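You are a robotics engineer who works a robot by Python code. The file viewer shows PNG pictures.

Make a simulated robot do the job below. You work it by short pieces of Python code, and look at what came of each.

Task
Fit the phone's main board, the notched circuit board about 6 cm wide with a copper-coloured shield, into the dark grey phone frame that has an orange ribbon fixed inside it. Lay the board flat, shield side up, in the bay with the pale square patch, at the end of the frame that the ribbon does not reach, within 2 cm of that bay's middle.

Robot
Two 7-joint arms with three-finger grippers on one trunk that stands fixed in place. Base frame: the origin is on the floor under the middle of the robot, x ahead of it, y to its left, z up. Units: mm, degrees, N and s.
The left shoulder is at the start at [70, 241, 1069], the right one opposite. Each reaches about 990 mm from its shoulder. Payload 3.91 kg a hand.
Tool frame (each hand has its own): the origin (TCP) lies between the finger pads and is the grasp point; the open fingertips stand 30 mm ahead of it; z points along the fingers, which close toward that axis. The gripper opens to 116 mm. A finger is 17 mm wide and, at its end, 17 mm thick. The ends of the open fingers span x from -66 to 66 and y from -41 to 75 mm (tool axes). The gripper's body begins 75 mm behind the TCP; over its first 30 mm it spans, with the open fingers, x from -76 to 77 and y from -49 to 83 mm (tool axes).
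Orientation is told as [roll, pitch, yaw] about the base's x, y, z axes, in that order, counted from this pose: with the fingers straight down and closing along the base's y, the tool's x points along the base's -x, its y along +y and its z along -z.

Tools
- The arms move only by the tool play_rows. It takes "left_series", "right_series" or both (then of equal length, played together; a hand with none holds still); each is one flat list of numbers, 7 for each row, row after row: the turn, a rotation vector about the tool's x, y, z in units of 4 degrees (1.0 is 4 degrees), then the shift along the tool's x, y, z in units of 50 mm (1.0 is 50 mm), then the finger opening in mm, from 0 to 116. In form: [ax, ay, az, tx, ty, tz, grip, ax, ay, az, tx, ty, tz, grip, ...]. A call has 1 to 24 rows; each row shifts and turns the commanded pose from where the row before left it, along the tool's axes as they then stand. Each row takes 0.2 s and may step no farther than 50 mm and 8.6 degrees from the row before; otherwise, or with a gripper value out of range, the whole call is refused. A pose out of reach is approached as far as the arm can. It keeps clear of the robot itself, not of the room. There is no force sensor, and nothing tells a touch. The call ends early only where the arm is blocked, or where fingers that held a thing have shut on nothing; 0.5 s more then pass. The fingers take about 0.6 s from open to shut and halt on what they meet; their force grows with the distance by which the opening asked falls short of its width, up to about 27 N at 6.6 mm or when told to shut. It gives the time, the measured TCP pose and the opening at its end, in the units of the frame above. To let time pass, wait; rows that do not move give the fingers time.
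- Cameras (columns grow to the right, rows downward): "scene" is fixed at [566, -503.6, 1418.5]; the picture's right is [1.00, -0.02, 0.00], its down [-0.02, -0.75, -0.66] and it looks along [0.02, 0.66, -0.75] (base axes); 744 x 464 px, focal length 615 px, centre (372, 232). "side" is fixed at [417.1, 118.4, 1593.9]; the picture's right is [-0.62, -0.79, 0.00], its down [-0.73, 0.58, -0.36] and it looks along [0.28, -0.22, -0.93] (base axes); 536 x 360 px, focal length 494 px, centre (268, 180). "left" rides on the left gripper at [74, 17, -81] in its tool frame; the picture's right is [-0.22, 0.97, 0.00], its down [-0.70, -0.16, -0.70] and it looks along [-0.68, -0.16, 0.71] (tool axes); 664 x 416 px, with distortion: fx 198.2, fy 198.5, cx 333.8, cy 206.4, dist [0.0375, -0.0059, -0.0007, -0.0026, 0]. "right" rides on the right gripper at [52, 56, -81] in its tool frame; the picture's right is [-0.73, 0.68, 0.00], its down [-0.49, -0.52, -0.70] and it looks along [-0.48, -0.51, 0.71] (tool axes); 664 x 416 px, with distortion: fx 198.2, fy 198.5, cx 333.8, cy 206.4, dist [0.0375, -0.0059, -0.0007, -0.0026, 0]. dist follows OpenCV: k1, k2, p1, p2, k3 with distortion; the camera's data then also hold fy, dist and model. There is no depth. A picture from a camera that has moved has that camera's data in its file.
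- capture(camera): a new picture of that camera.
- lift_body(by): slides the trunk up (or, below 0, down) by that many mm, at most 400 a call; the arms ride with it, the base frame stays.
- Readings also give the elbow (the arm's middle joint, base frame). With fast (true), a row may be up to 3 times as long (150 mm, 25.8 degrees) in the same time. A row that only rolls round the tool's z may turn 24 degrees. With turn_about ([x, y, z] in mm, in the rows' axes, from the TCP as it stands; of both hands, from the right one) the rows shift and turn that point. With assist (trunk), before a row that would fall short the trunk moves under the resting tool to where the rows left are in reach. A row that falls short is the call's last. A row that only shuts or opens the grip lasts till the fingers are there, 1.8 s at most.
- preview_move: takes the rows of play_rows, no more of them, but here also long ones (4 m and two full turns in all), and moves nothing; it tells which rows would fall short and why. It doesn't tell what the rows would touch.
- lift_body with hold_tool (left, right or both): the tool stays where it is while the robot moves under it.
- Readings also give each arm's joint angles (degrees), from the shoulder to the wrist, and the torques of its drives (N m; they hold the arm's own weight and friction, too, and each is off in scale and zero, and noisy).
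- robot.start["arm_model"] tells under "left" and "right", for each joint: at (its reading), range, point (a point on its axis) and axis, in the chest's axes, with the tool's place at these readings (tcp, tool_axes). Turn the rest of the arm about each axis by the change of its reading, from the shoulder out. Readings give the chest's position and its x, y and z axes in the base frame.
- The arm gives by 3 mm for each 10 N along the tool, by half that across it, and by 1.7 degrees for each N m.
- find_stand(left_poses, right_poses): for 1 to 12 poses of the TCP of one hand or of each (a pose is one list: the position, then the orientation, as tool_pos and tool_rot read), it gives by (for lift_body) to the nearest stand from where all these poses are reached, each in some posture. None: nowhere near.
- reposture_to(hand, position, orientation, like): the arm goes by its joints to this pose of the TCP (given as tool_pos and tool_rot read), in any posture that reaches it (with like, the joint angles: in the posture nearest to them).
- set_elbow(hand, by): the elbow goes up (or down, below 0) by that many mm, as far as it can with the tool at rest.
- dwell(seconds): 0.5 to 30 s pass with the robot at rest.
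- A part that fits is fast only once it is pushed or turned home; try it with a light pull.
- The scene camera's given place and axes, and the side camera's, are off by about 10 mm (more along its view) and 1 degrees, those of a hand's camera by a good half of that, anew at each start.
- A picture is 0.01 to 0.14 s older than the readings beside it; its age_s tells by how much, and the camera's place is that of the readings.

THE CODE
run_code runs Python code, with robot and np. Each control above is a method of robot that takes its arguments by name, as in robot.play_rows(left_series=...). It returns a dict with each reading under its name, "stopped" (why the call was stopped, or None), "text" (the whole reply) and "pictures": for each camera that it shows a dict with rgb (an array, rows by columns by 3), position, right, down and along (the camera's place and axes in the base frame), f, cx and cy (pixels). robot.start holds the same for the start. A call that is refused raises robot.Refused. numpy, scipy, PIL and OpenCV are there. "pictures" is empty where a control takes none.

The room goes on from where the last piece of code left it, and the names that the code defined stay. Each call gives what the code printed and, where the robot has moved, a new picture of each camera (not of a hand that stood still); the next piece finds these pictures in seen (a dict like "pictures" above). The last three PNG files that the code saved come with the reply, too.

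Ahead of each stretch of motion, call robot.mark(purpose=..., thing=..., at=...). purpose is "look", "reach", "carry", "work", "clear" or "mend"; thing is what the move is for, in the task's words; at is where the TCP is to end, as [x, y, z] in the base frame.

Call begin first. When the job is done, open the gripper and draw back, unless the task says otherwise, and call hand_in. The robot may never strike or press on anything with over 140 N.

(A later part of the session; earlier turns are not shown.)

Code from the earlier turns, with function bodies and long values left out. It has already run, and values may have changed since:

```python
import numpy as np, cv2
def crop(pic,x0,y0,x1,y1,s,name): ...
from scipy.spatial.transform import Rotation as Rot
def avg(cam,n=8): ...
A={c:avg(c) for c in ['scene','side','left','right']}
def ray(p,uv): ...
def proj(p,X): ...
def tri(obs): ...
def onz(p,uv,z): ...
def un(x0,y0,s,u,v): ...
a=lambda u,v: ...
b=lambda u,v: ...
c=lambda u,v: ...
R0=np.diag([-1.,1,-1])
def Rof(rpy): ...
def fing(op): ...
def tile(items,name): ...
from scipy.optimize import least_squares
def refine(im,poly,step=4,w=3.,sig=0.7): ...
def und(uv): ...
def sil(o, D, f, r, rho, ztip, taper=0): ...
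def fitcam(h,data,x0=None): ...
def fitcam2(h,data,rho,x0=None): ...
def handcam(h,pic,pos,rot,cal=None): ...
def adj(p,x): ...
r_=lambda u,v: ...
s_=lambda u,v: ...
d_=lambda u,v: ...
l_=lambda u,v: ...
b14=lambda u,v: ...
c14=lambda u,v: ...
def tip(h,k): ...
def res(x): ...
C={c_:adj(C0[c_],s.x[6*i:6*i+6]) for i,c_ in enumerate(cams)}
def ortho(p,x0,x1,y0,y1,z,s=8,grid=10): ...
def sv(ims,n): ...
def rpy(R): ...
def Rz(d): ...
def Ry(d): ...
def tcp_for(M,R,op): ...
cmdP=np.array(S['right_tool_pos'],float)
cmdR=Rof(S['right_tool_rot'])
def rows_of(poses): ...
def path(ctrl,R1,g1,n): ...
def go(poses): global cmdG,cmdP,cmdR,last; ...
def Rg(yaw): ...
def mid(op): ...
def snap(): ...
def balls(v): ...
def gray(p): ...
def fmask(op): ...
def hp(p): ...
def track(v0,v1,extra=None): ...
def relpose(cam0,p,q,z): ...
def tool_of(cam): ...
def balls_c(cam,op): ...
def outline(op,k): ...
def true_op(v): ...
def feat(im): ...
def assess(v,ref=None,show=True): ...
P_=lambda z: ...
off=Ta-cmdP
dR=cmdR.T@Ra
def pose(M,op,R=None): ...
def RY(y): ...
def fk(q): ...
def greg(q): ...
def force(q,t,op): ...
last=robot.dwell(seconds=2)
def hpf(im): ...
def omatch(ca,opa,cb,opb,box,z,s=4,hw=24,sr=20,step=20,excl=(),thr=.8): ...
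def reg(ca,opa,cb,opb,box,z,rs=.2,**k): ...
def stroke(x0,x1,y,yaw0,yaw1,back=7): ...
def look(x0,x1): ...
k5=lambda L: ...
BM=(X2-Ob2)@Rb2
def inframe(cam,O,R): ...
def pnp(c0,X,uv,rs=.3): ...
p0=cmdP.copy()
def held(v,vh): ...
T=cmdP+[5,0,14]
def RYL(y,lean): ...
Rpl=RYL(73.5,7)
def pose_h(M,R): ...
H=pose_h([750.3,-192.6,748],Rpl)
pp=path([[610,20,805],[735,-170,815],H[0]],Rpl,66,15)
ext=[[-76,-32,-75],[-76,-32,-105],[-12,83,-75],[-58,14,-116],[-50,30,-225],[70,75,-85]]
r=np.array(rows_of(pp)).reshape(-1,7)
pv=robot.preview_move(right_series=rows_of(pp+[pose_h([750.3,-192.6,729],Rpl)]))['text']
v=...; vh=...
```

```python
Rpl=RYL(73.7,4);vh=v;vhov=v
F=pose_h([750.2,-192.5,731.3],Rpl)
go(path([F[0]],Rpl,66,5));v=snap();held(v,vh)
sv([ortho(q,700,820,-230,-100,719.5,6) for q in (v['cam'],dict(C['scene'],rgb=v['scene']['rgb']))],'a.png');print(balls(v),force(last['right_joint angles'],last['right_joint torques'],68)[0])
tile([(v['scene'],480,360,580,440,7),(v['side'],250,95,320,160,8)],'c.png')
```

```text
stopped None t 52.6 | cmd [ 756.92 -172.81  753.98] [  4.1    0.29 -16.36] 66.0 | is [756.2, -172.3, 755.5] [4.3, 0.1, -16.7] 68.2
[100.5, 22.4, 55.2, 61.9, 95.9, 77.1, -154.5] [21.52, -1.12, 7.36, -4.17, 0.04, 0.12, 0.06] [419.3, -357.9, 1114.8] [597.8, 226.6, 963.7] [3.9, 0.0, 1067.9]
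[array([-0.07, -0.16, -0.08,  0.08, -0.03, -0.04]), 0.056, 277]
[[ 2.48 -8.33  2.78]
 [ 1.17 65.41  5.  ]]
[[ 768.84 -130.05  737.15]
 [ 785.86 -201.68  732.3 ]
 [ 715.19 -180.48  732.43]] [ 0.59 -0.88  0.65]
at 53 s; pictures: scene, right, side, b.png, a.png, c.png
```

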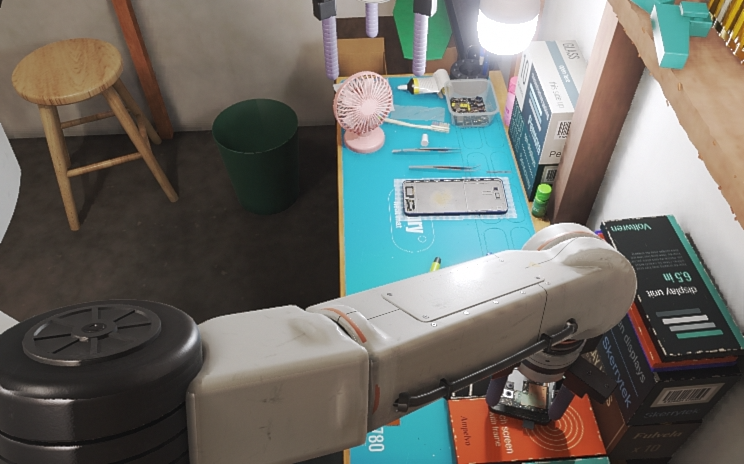

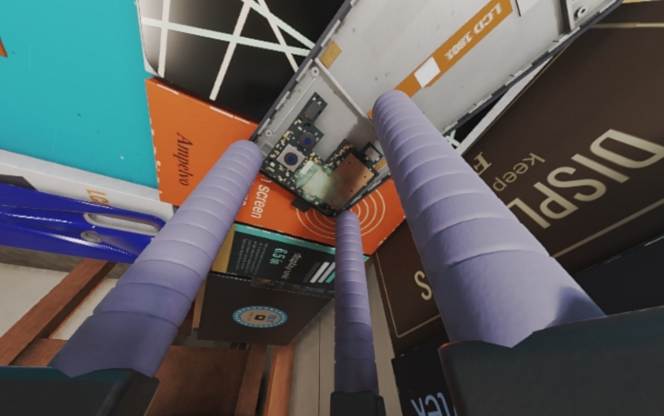

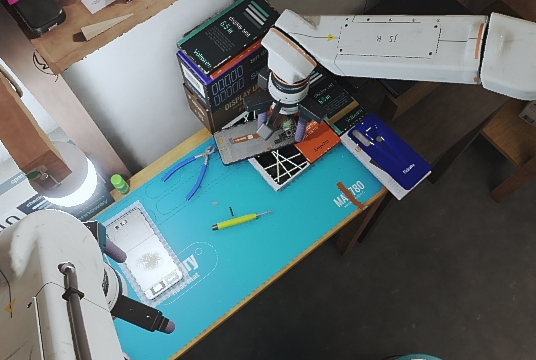

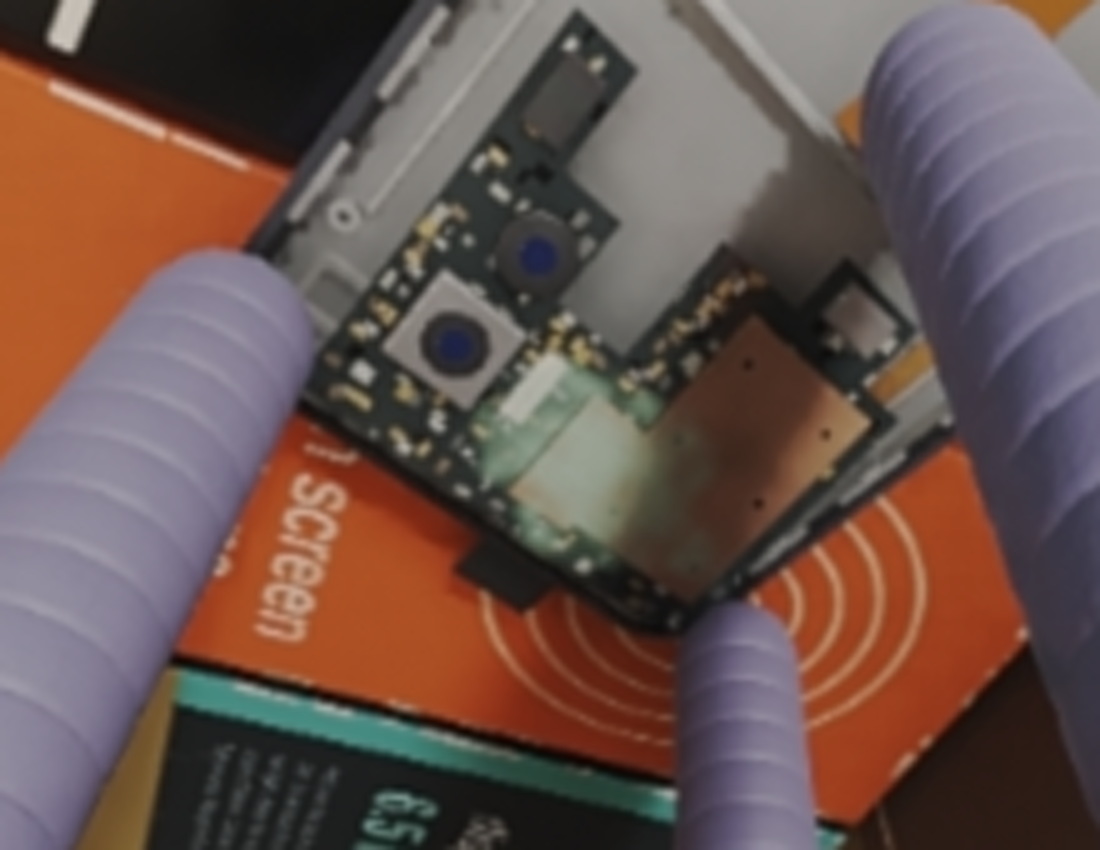

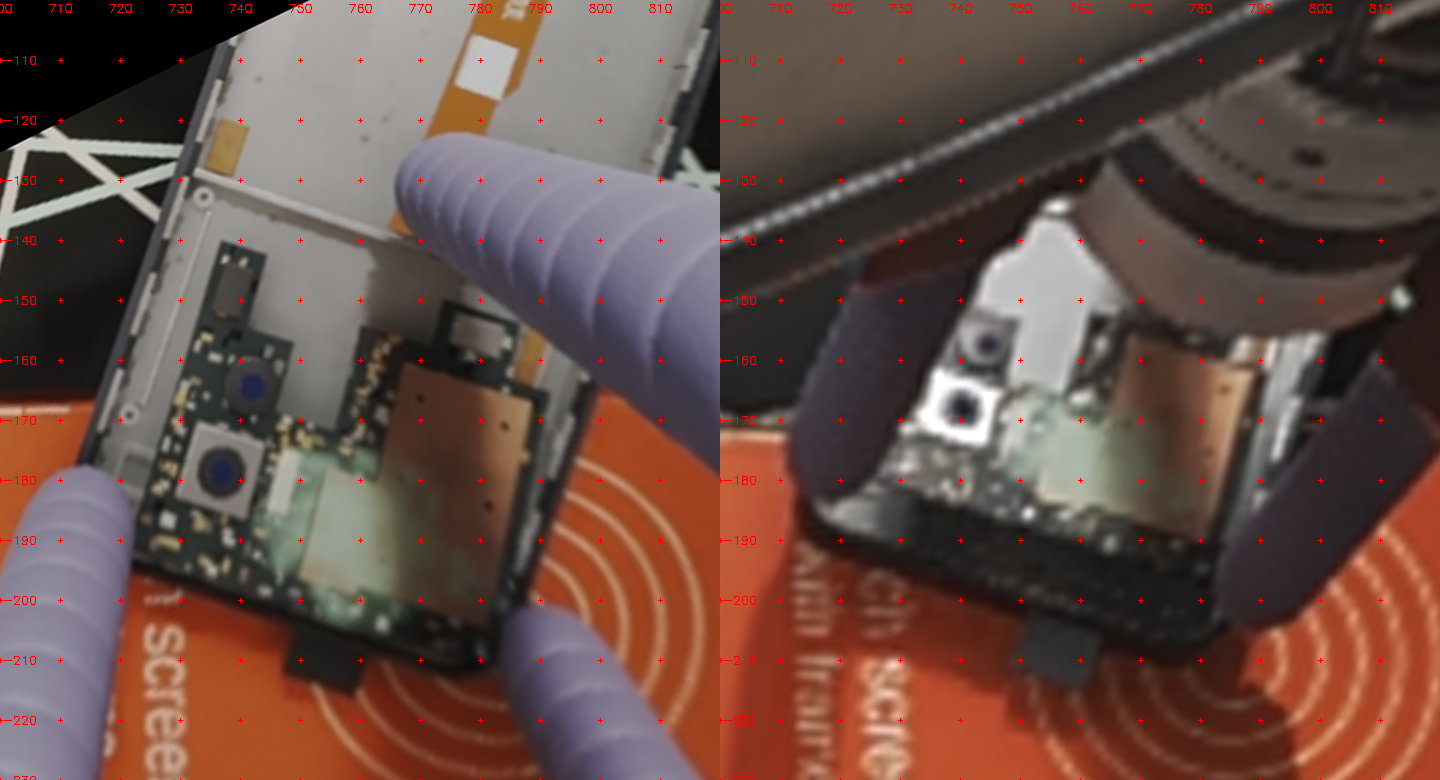

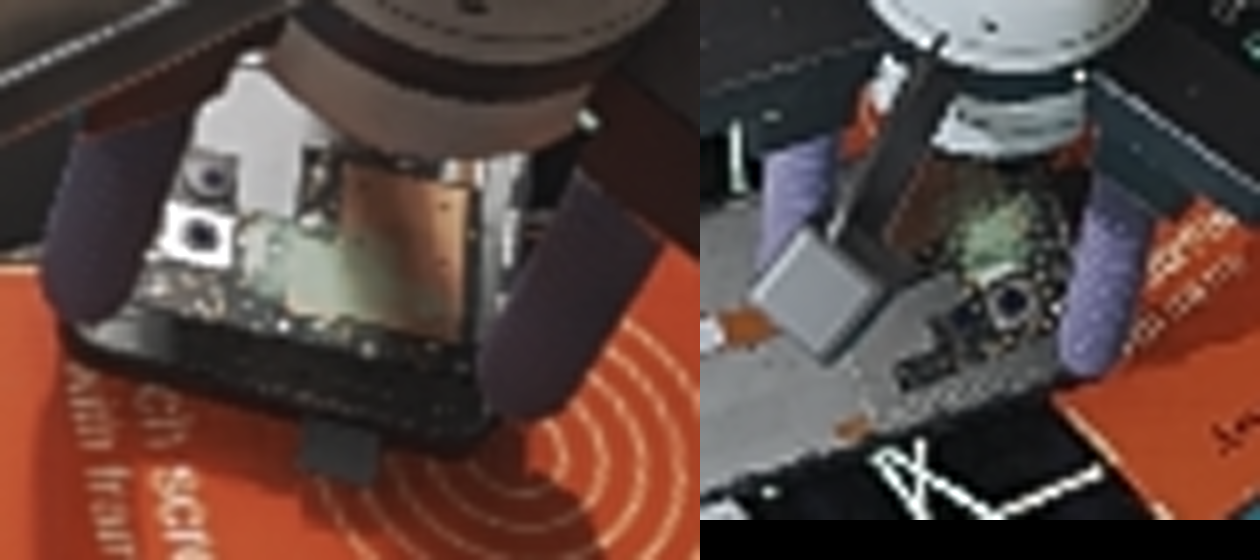

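```python
p0=cmdP.copy();T=p0+[-.6,.2,-1.8];vh=v
go([((p0+T)/2,cmdR,66),(T,cmdR,66),(T,cmdR,66),(T,cmdR,71),(T,cmdR,76)]);v=snap()
crop(v['right'],200,40,440,250,4,'b.png')
sv([ortho(q,700,820,-230,-100,720.5,6) for q in (v['cam'],dict(C['scene'],rgb=v['scene']['rgb']))],'a.png');print(balls(v),force(last['right_joint angles'],last['right_joint torques'],76)[0])
```

```text
stopped None t 53.6 | cmd [ 756.32 -172.61  752.18] [  4.1    0.29 -16.36] 76 | is [756.1, -173.1, 756.0] [4.1, 0.5, -16.7] 75.9
[100.3, 22.2, 55.2, 61.4, 96.0, 77.6, -155.0] [20.51, -1.04, 6.95, -4.12, 0.05, 0.25, 0.07] [420.0, -354.9, 1114.7] [597.9, 226.6, 963.5] [3.9, 0.1, 1067.9]
[[ 769.71 -127.2   737.78]
 [ 788.22 -205.31  732.44]
 [ 711.16 -182.19  733.15]] [ 0.97 -0.66  1.63]
at 54 s; pictures: scene, right, side, b.png, a.png
```

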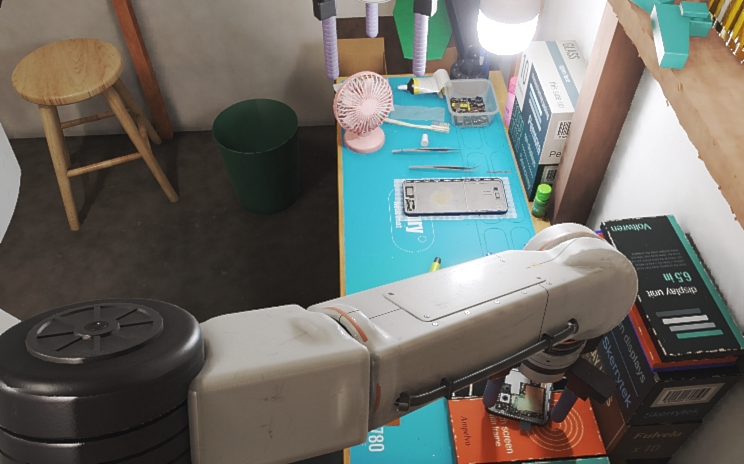

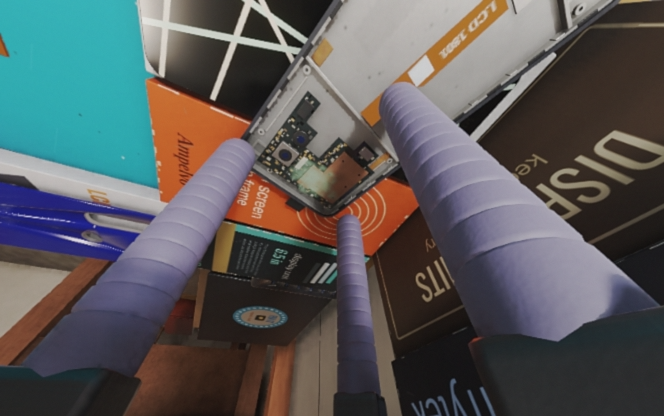

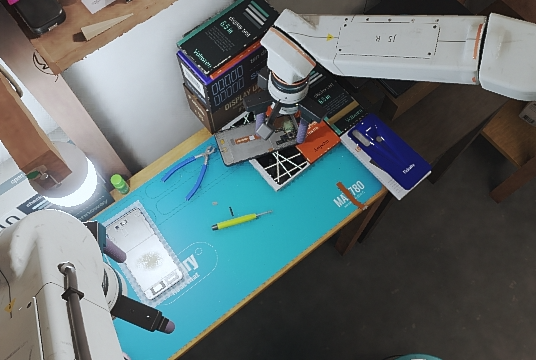

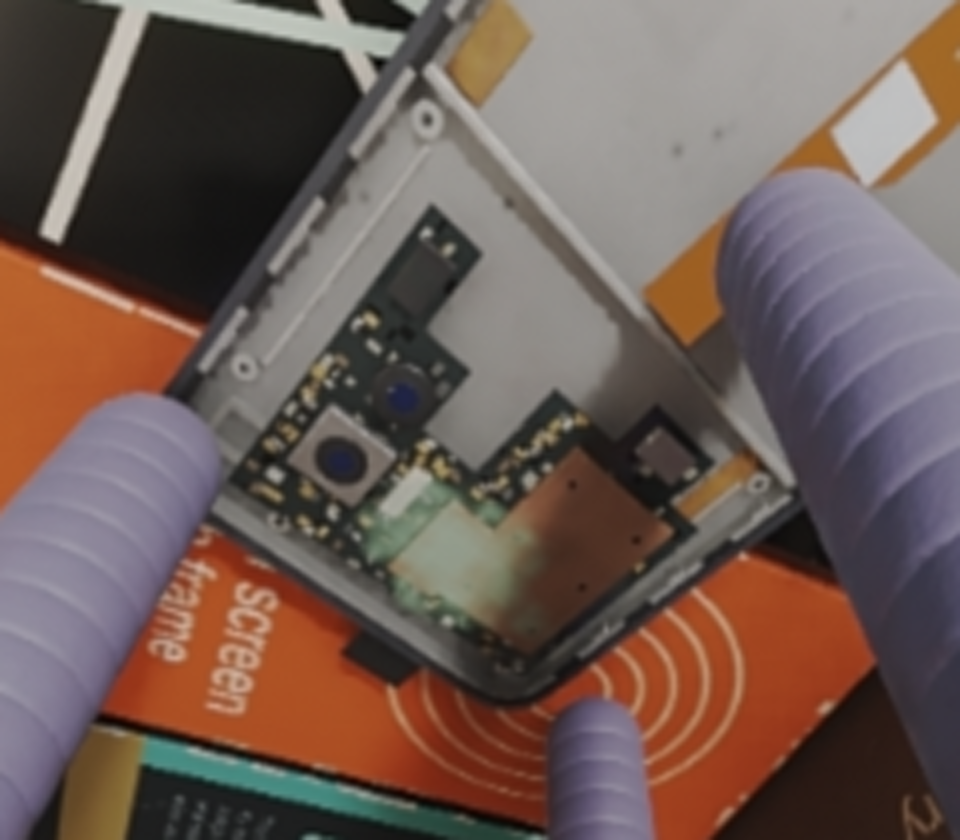

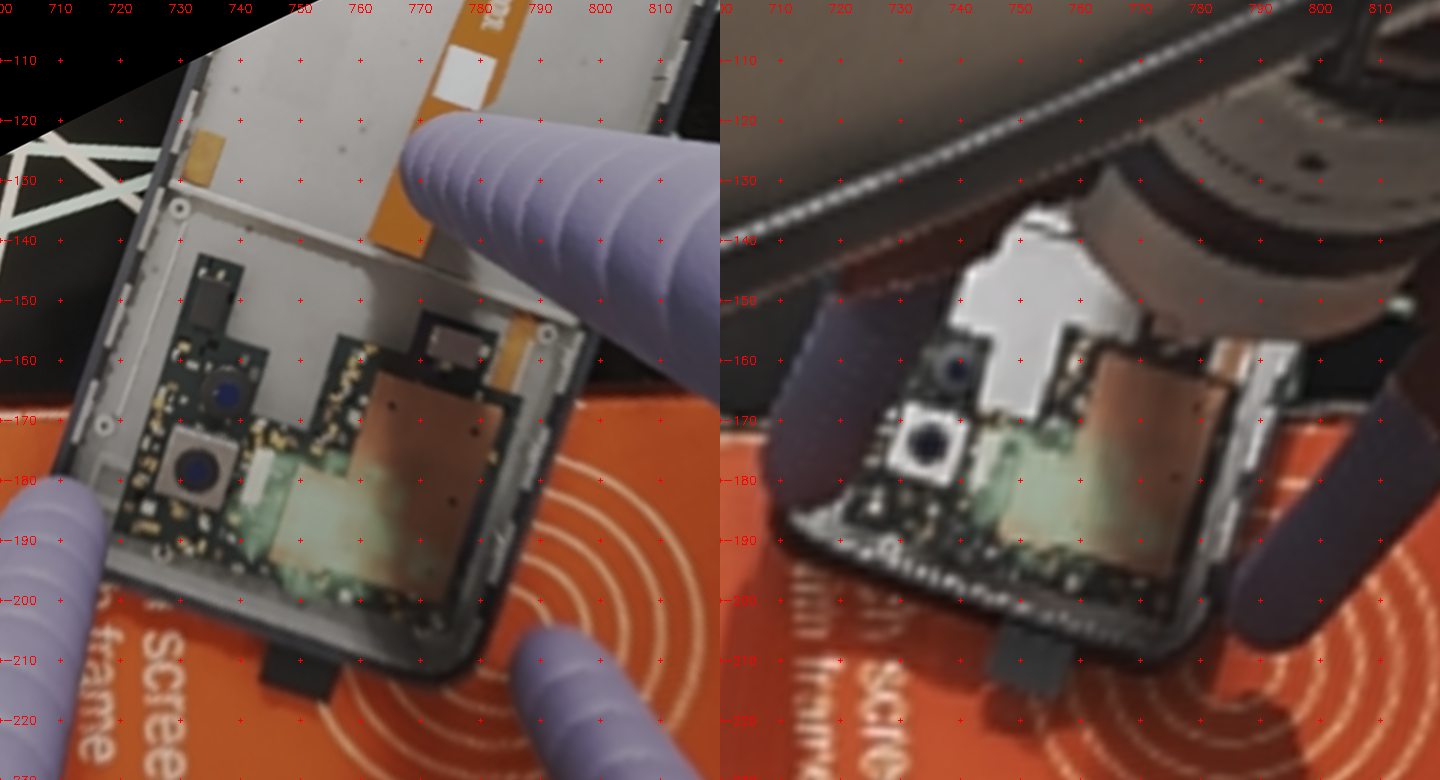

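```python
vrel=v;p0=cmdP.copy();T=np.array([540.,-260,880])
robot.mark(purpose='clear',thing="the phone's main board",at=T.tolist())
first=[(p0+[0,0,6],cmdR,76),(p0+[-1,0,20],cmdR,76)]
sP=cmdP;cmdP=first[-1][0];rest=path([p0+[-15,0,115],T],Rz(-35)@R0,116,9);cmdP=sP
pv=robot.preview_move(right_series=rows_of(first+rest))['text'];print(pv)
if 'every row' in pv:
    go(first+rest);v=snap()
    sv([ortho(q,700,820,-230,-100,720.5,6) for q in (dict(C['side'],rgb=v['side']['rgb']),dict(C['scene'],rgb=v['scene']['rgb']))],'a.png')
    crop(v['right'],0,0,664,416,2,'b.png')
```

```text
every row is in reach
stopped None t 56.2 | cmd [ 540. -260.  880.] [  0.   0. -35.] 116.0 | is [538.9, -258.8, 881.3] [0.2, -0.2, -35.0] 113.9
[133.3, 52.3, 43.9, 114.6, 84.8, 85.1, -120.9] [13.69, -7.23, 9.1, -3.34, 0.02, 0.19, 0.16] [263.6, -521.0, 1220.8] [598.2, 226.0, 963.6] [4.2, -1.0, 1067.3]
at 56 s; pictures: scene, right, side, a.png, b.png
```

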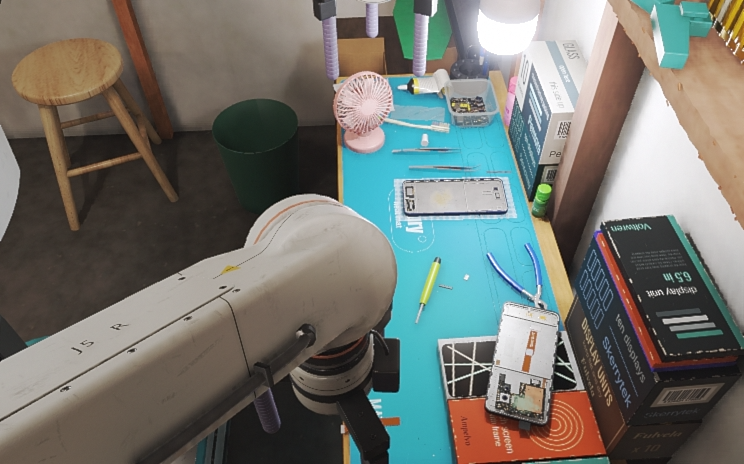

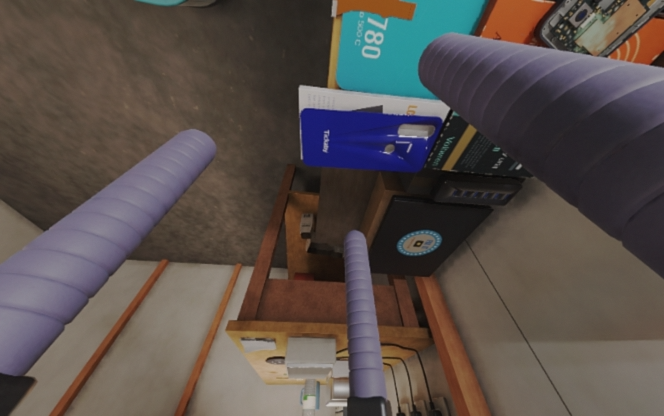

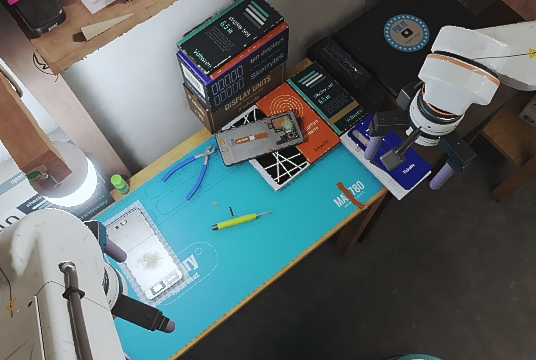

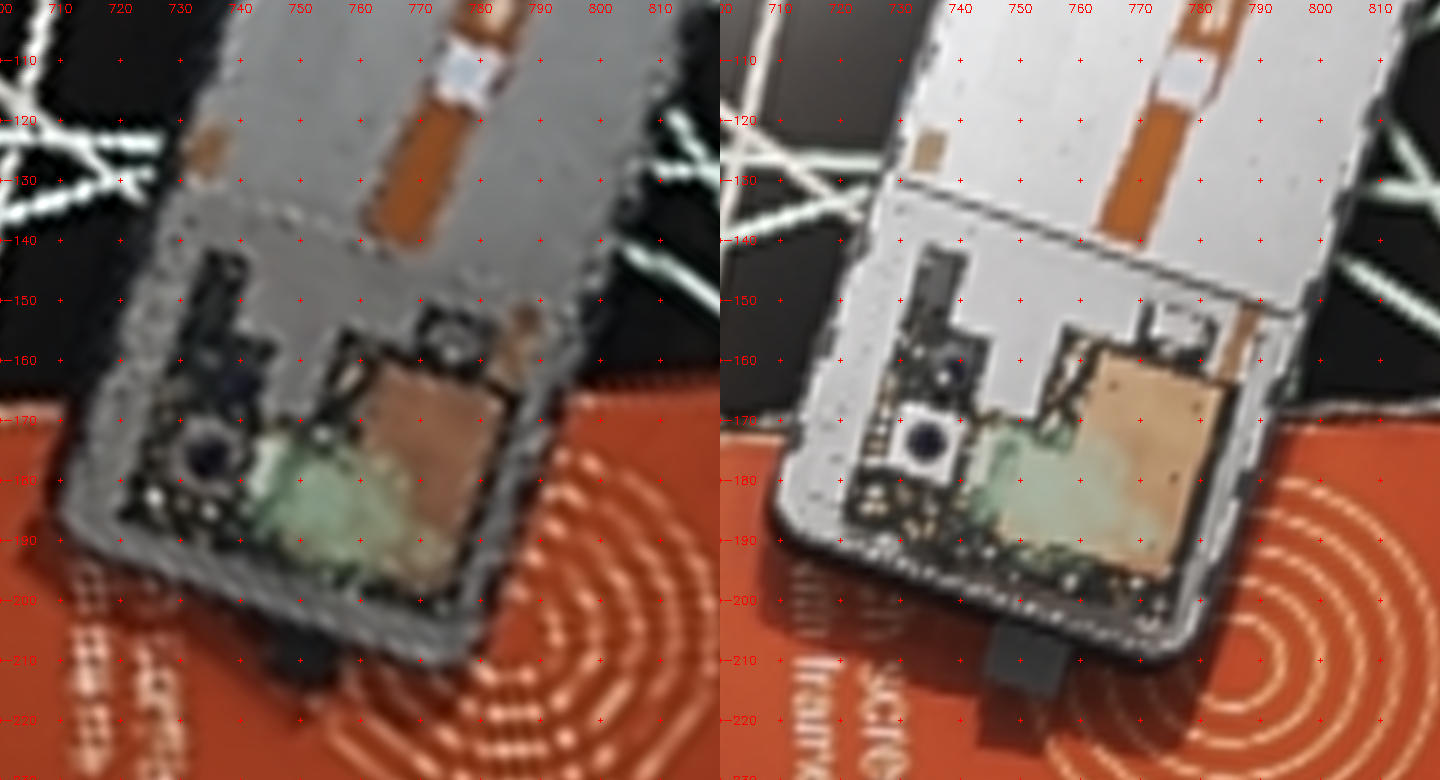

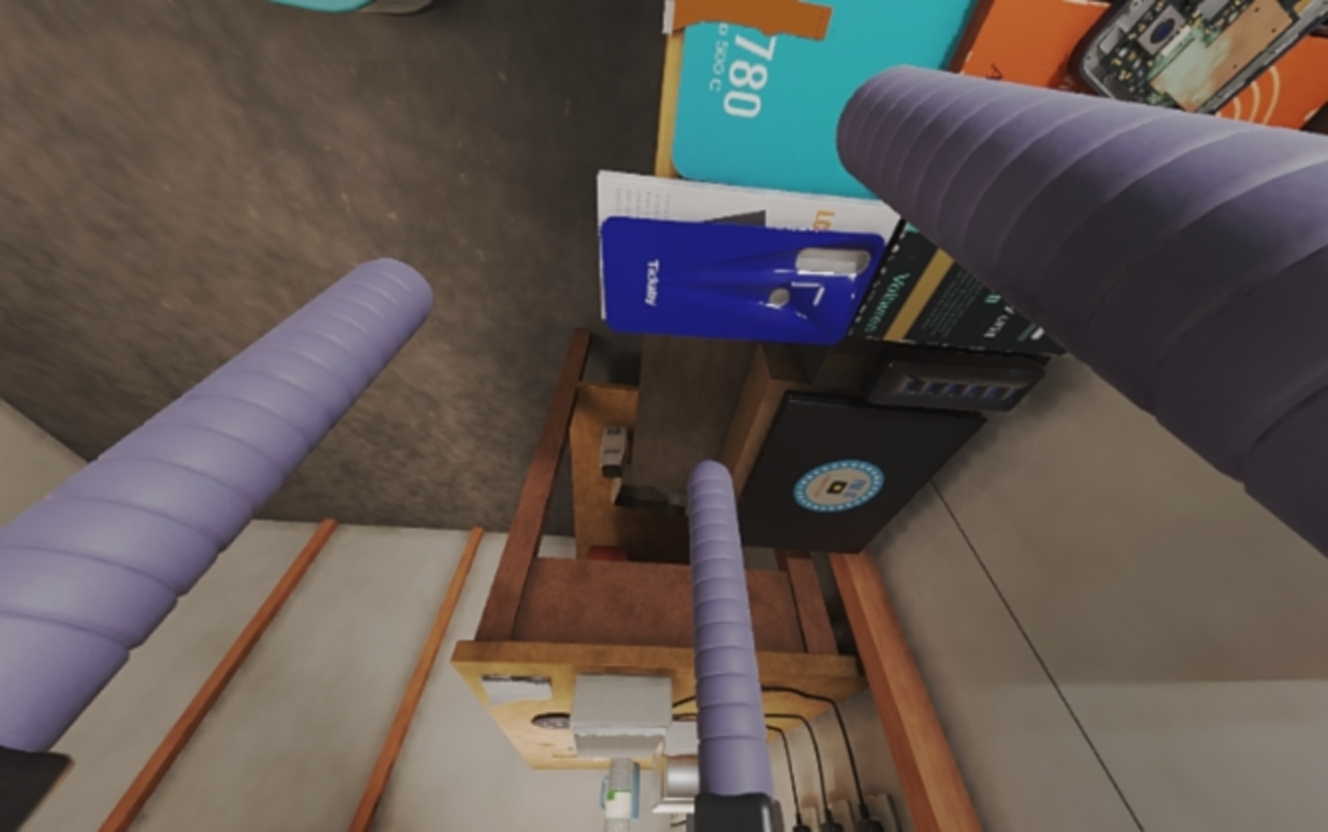

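```python
uv=np.array([un(200,40,4,*p) for p in [(520,676),(228,481),(433,202),(483,252),(471,370),(477,470),(557,389),(657,405),(712,463),(696,529)]])
B=BM.copy();B[1,1]=57.4
f=lambda x:(proj(vrel['cam'],B@Rot.from_euler('xyz',x[3:],degrees=True).as_matrix().T+x[:3])-uv).ravel()
s=least_squares(f,[775,-205,720,0,0,72],loss='soft_l1',f_scale=.4);print('board pose',s.x,np.std(s.fun))
ctr=Rot.from_euler('xyz',s.x[3:],degrees=True).apply([25,28.7,0])+s.x[:3];print('centre',ctr,'bay middle',np.array([757.5,-169])+np.array([734.1,-126.3])-[738.75,-124.25])
tile([(A['scene'],320,40,744,464,1.7),(v['scene'],320,40,744,464,1.7)],'a.png')
```

```text
board pose [ 773.52 -204.44  721.2    -0.24   -0.15   72.61] 0.2516892807840618
centre [ 753.61 -172.    721.14] bay middle [ 752.85 -171.05]
at 56 s; pictures: a.png
```

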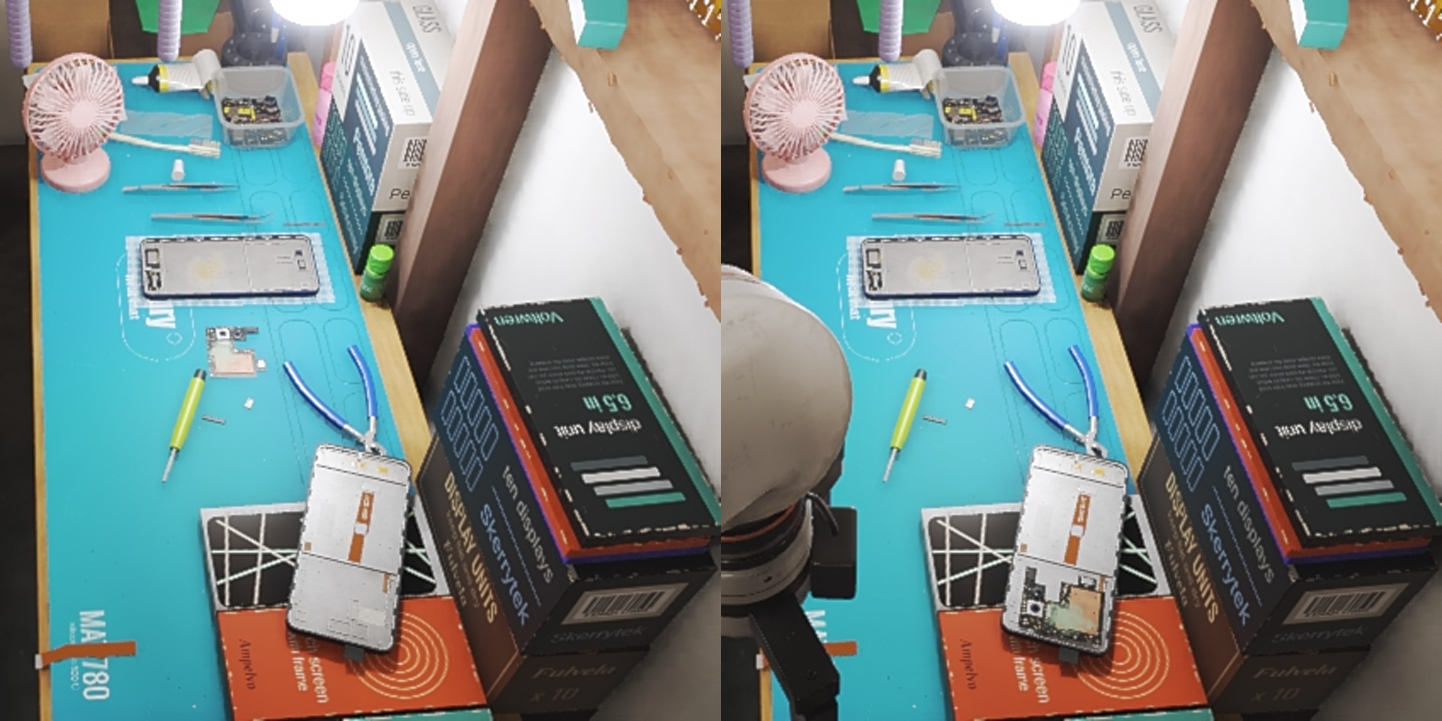

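Request:
hand_in()

```text
Handed in.
```

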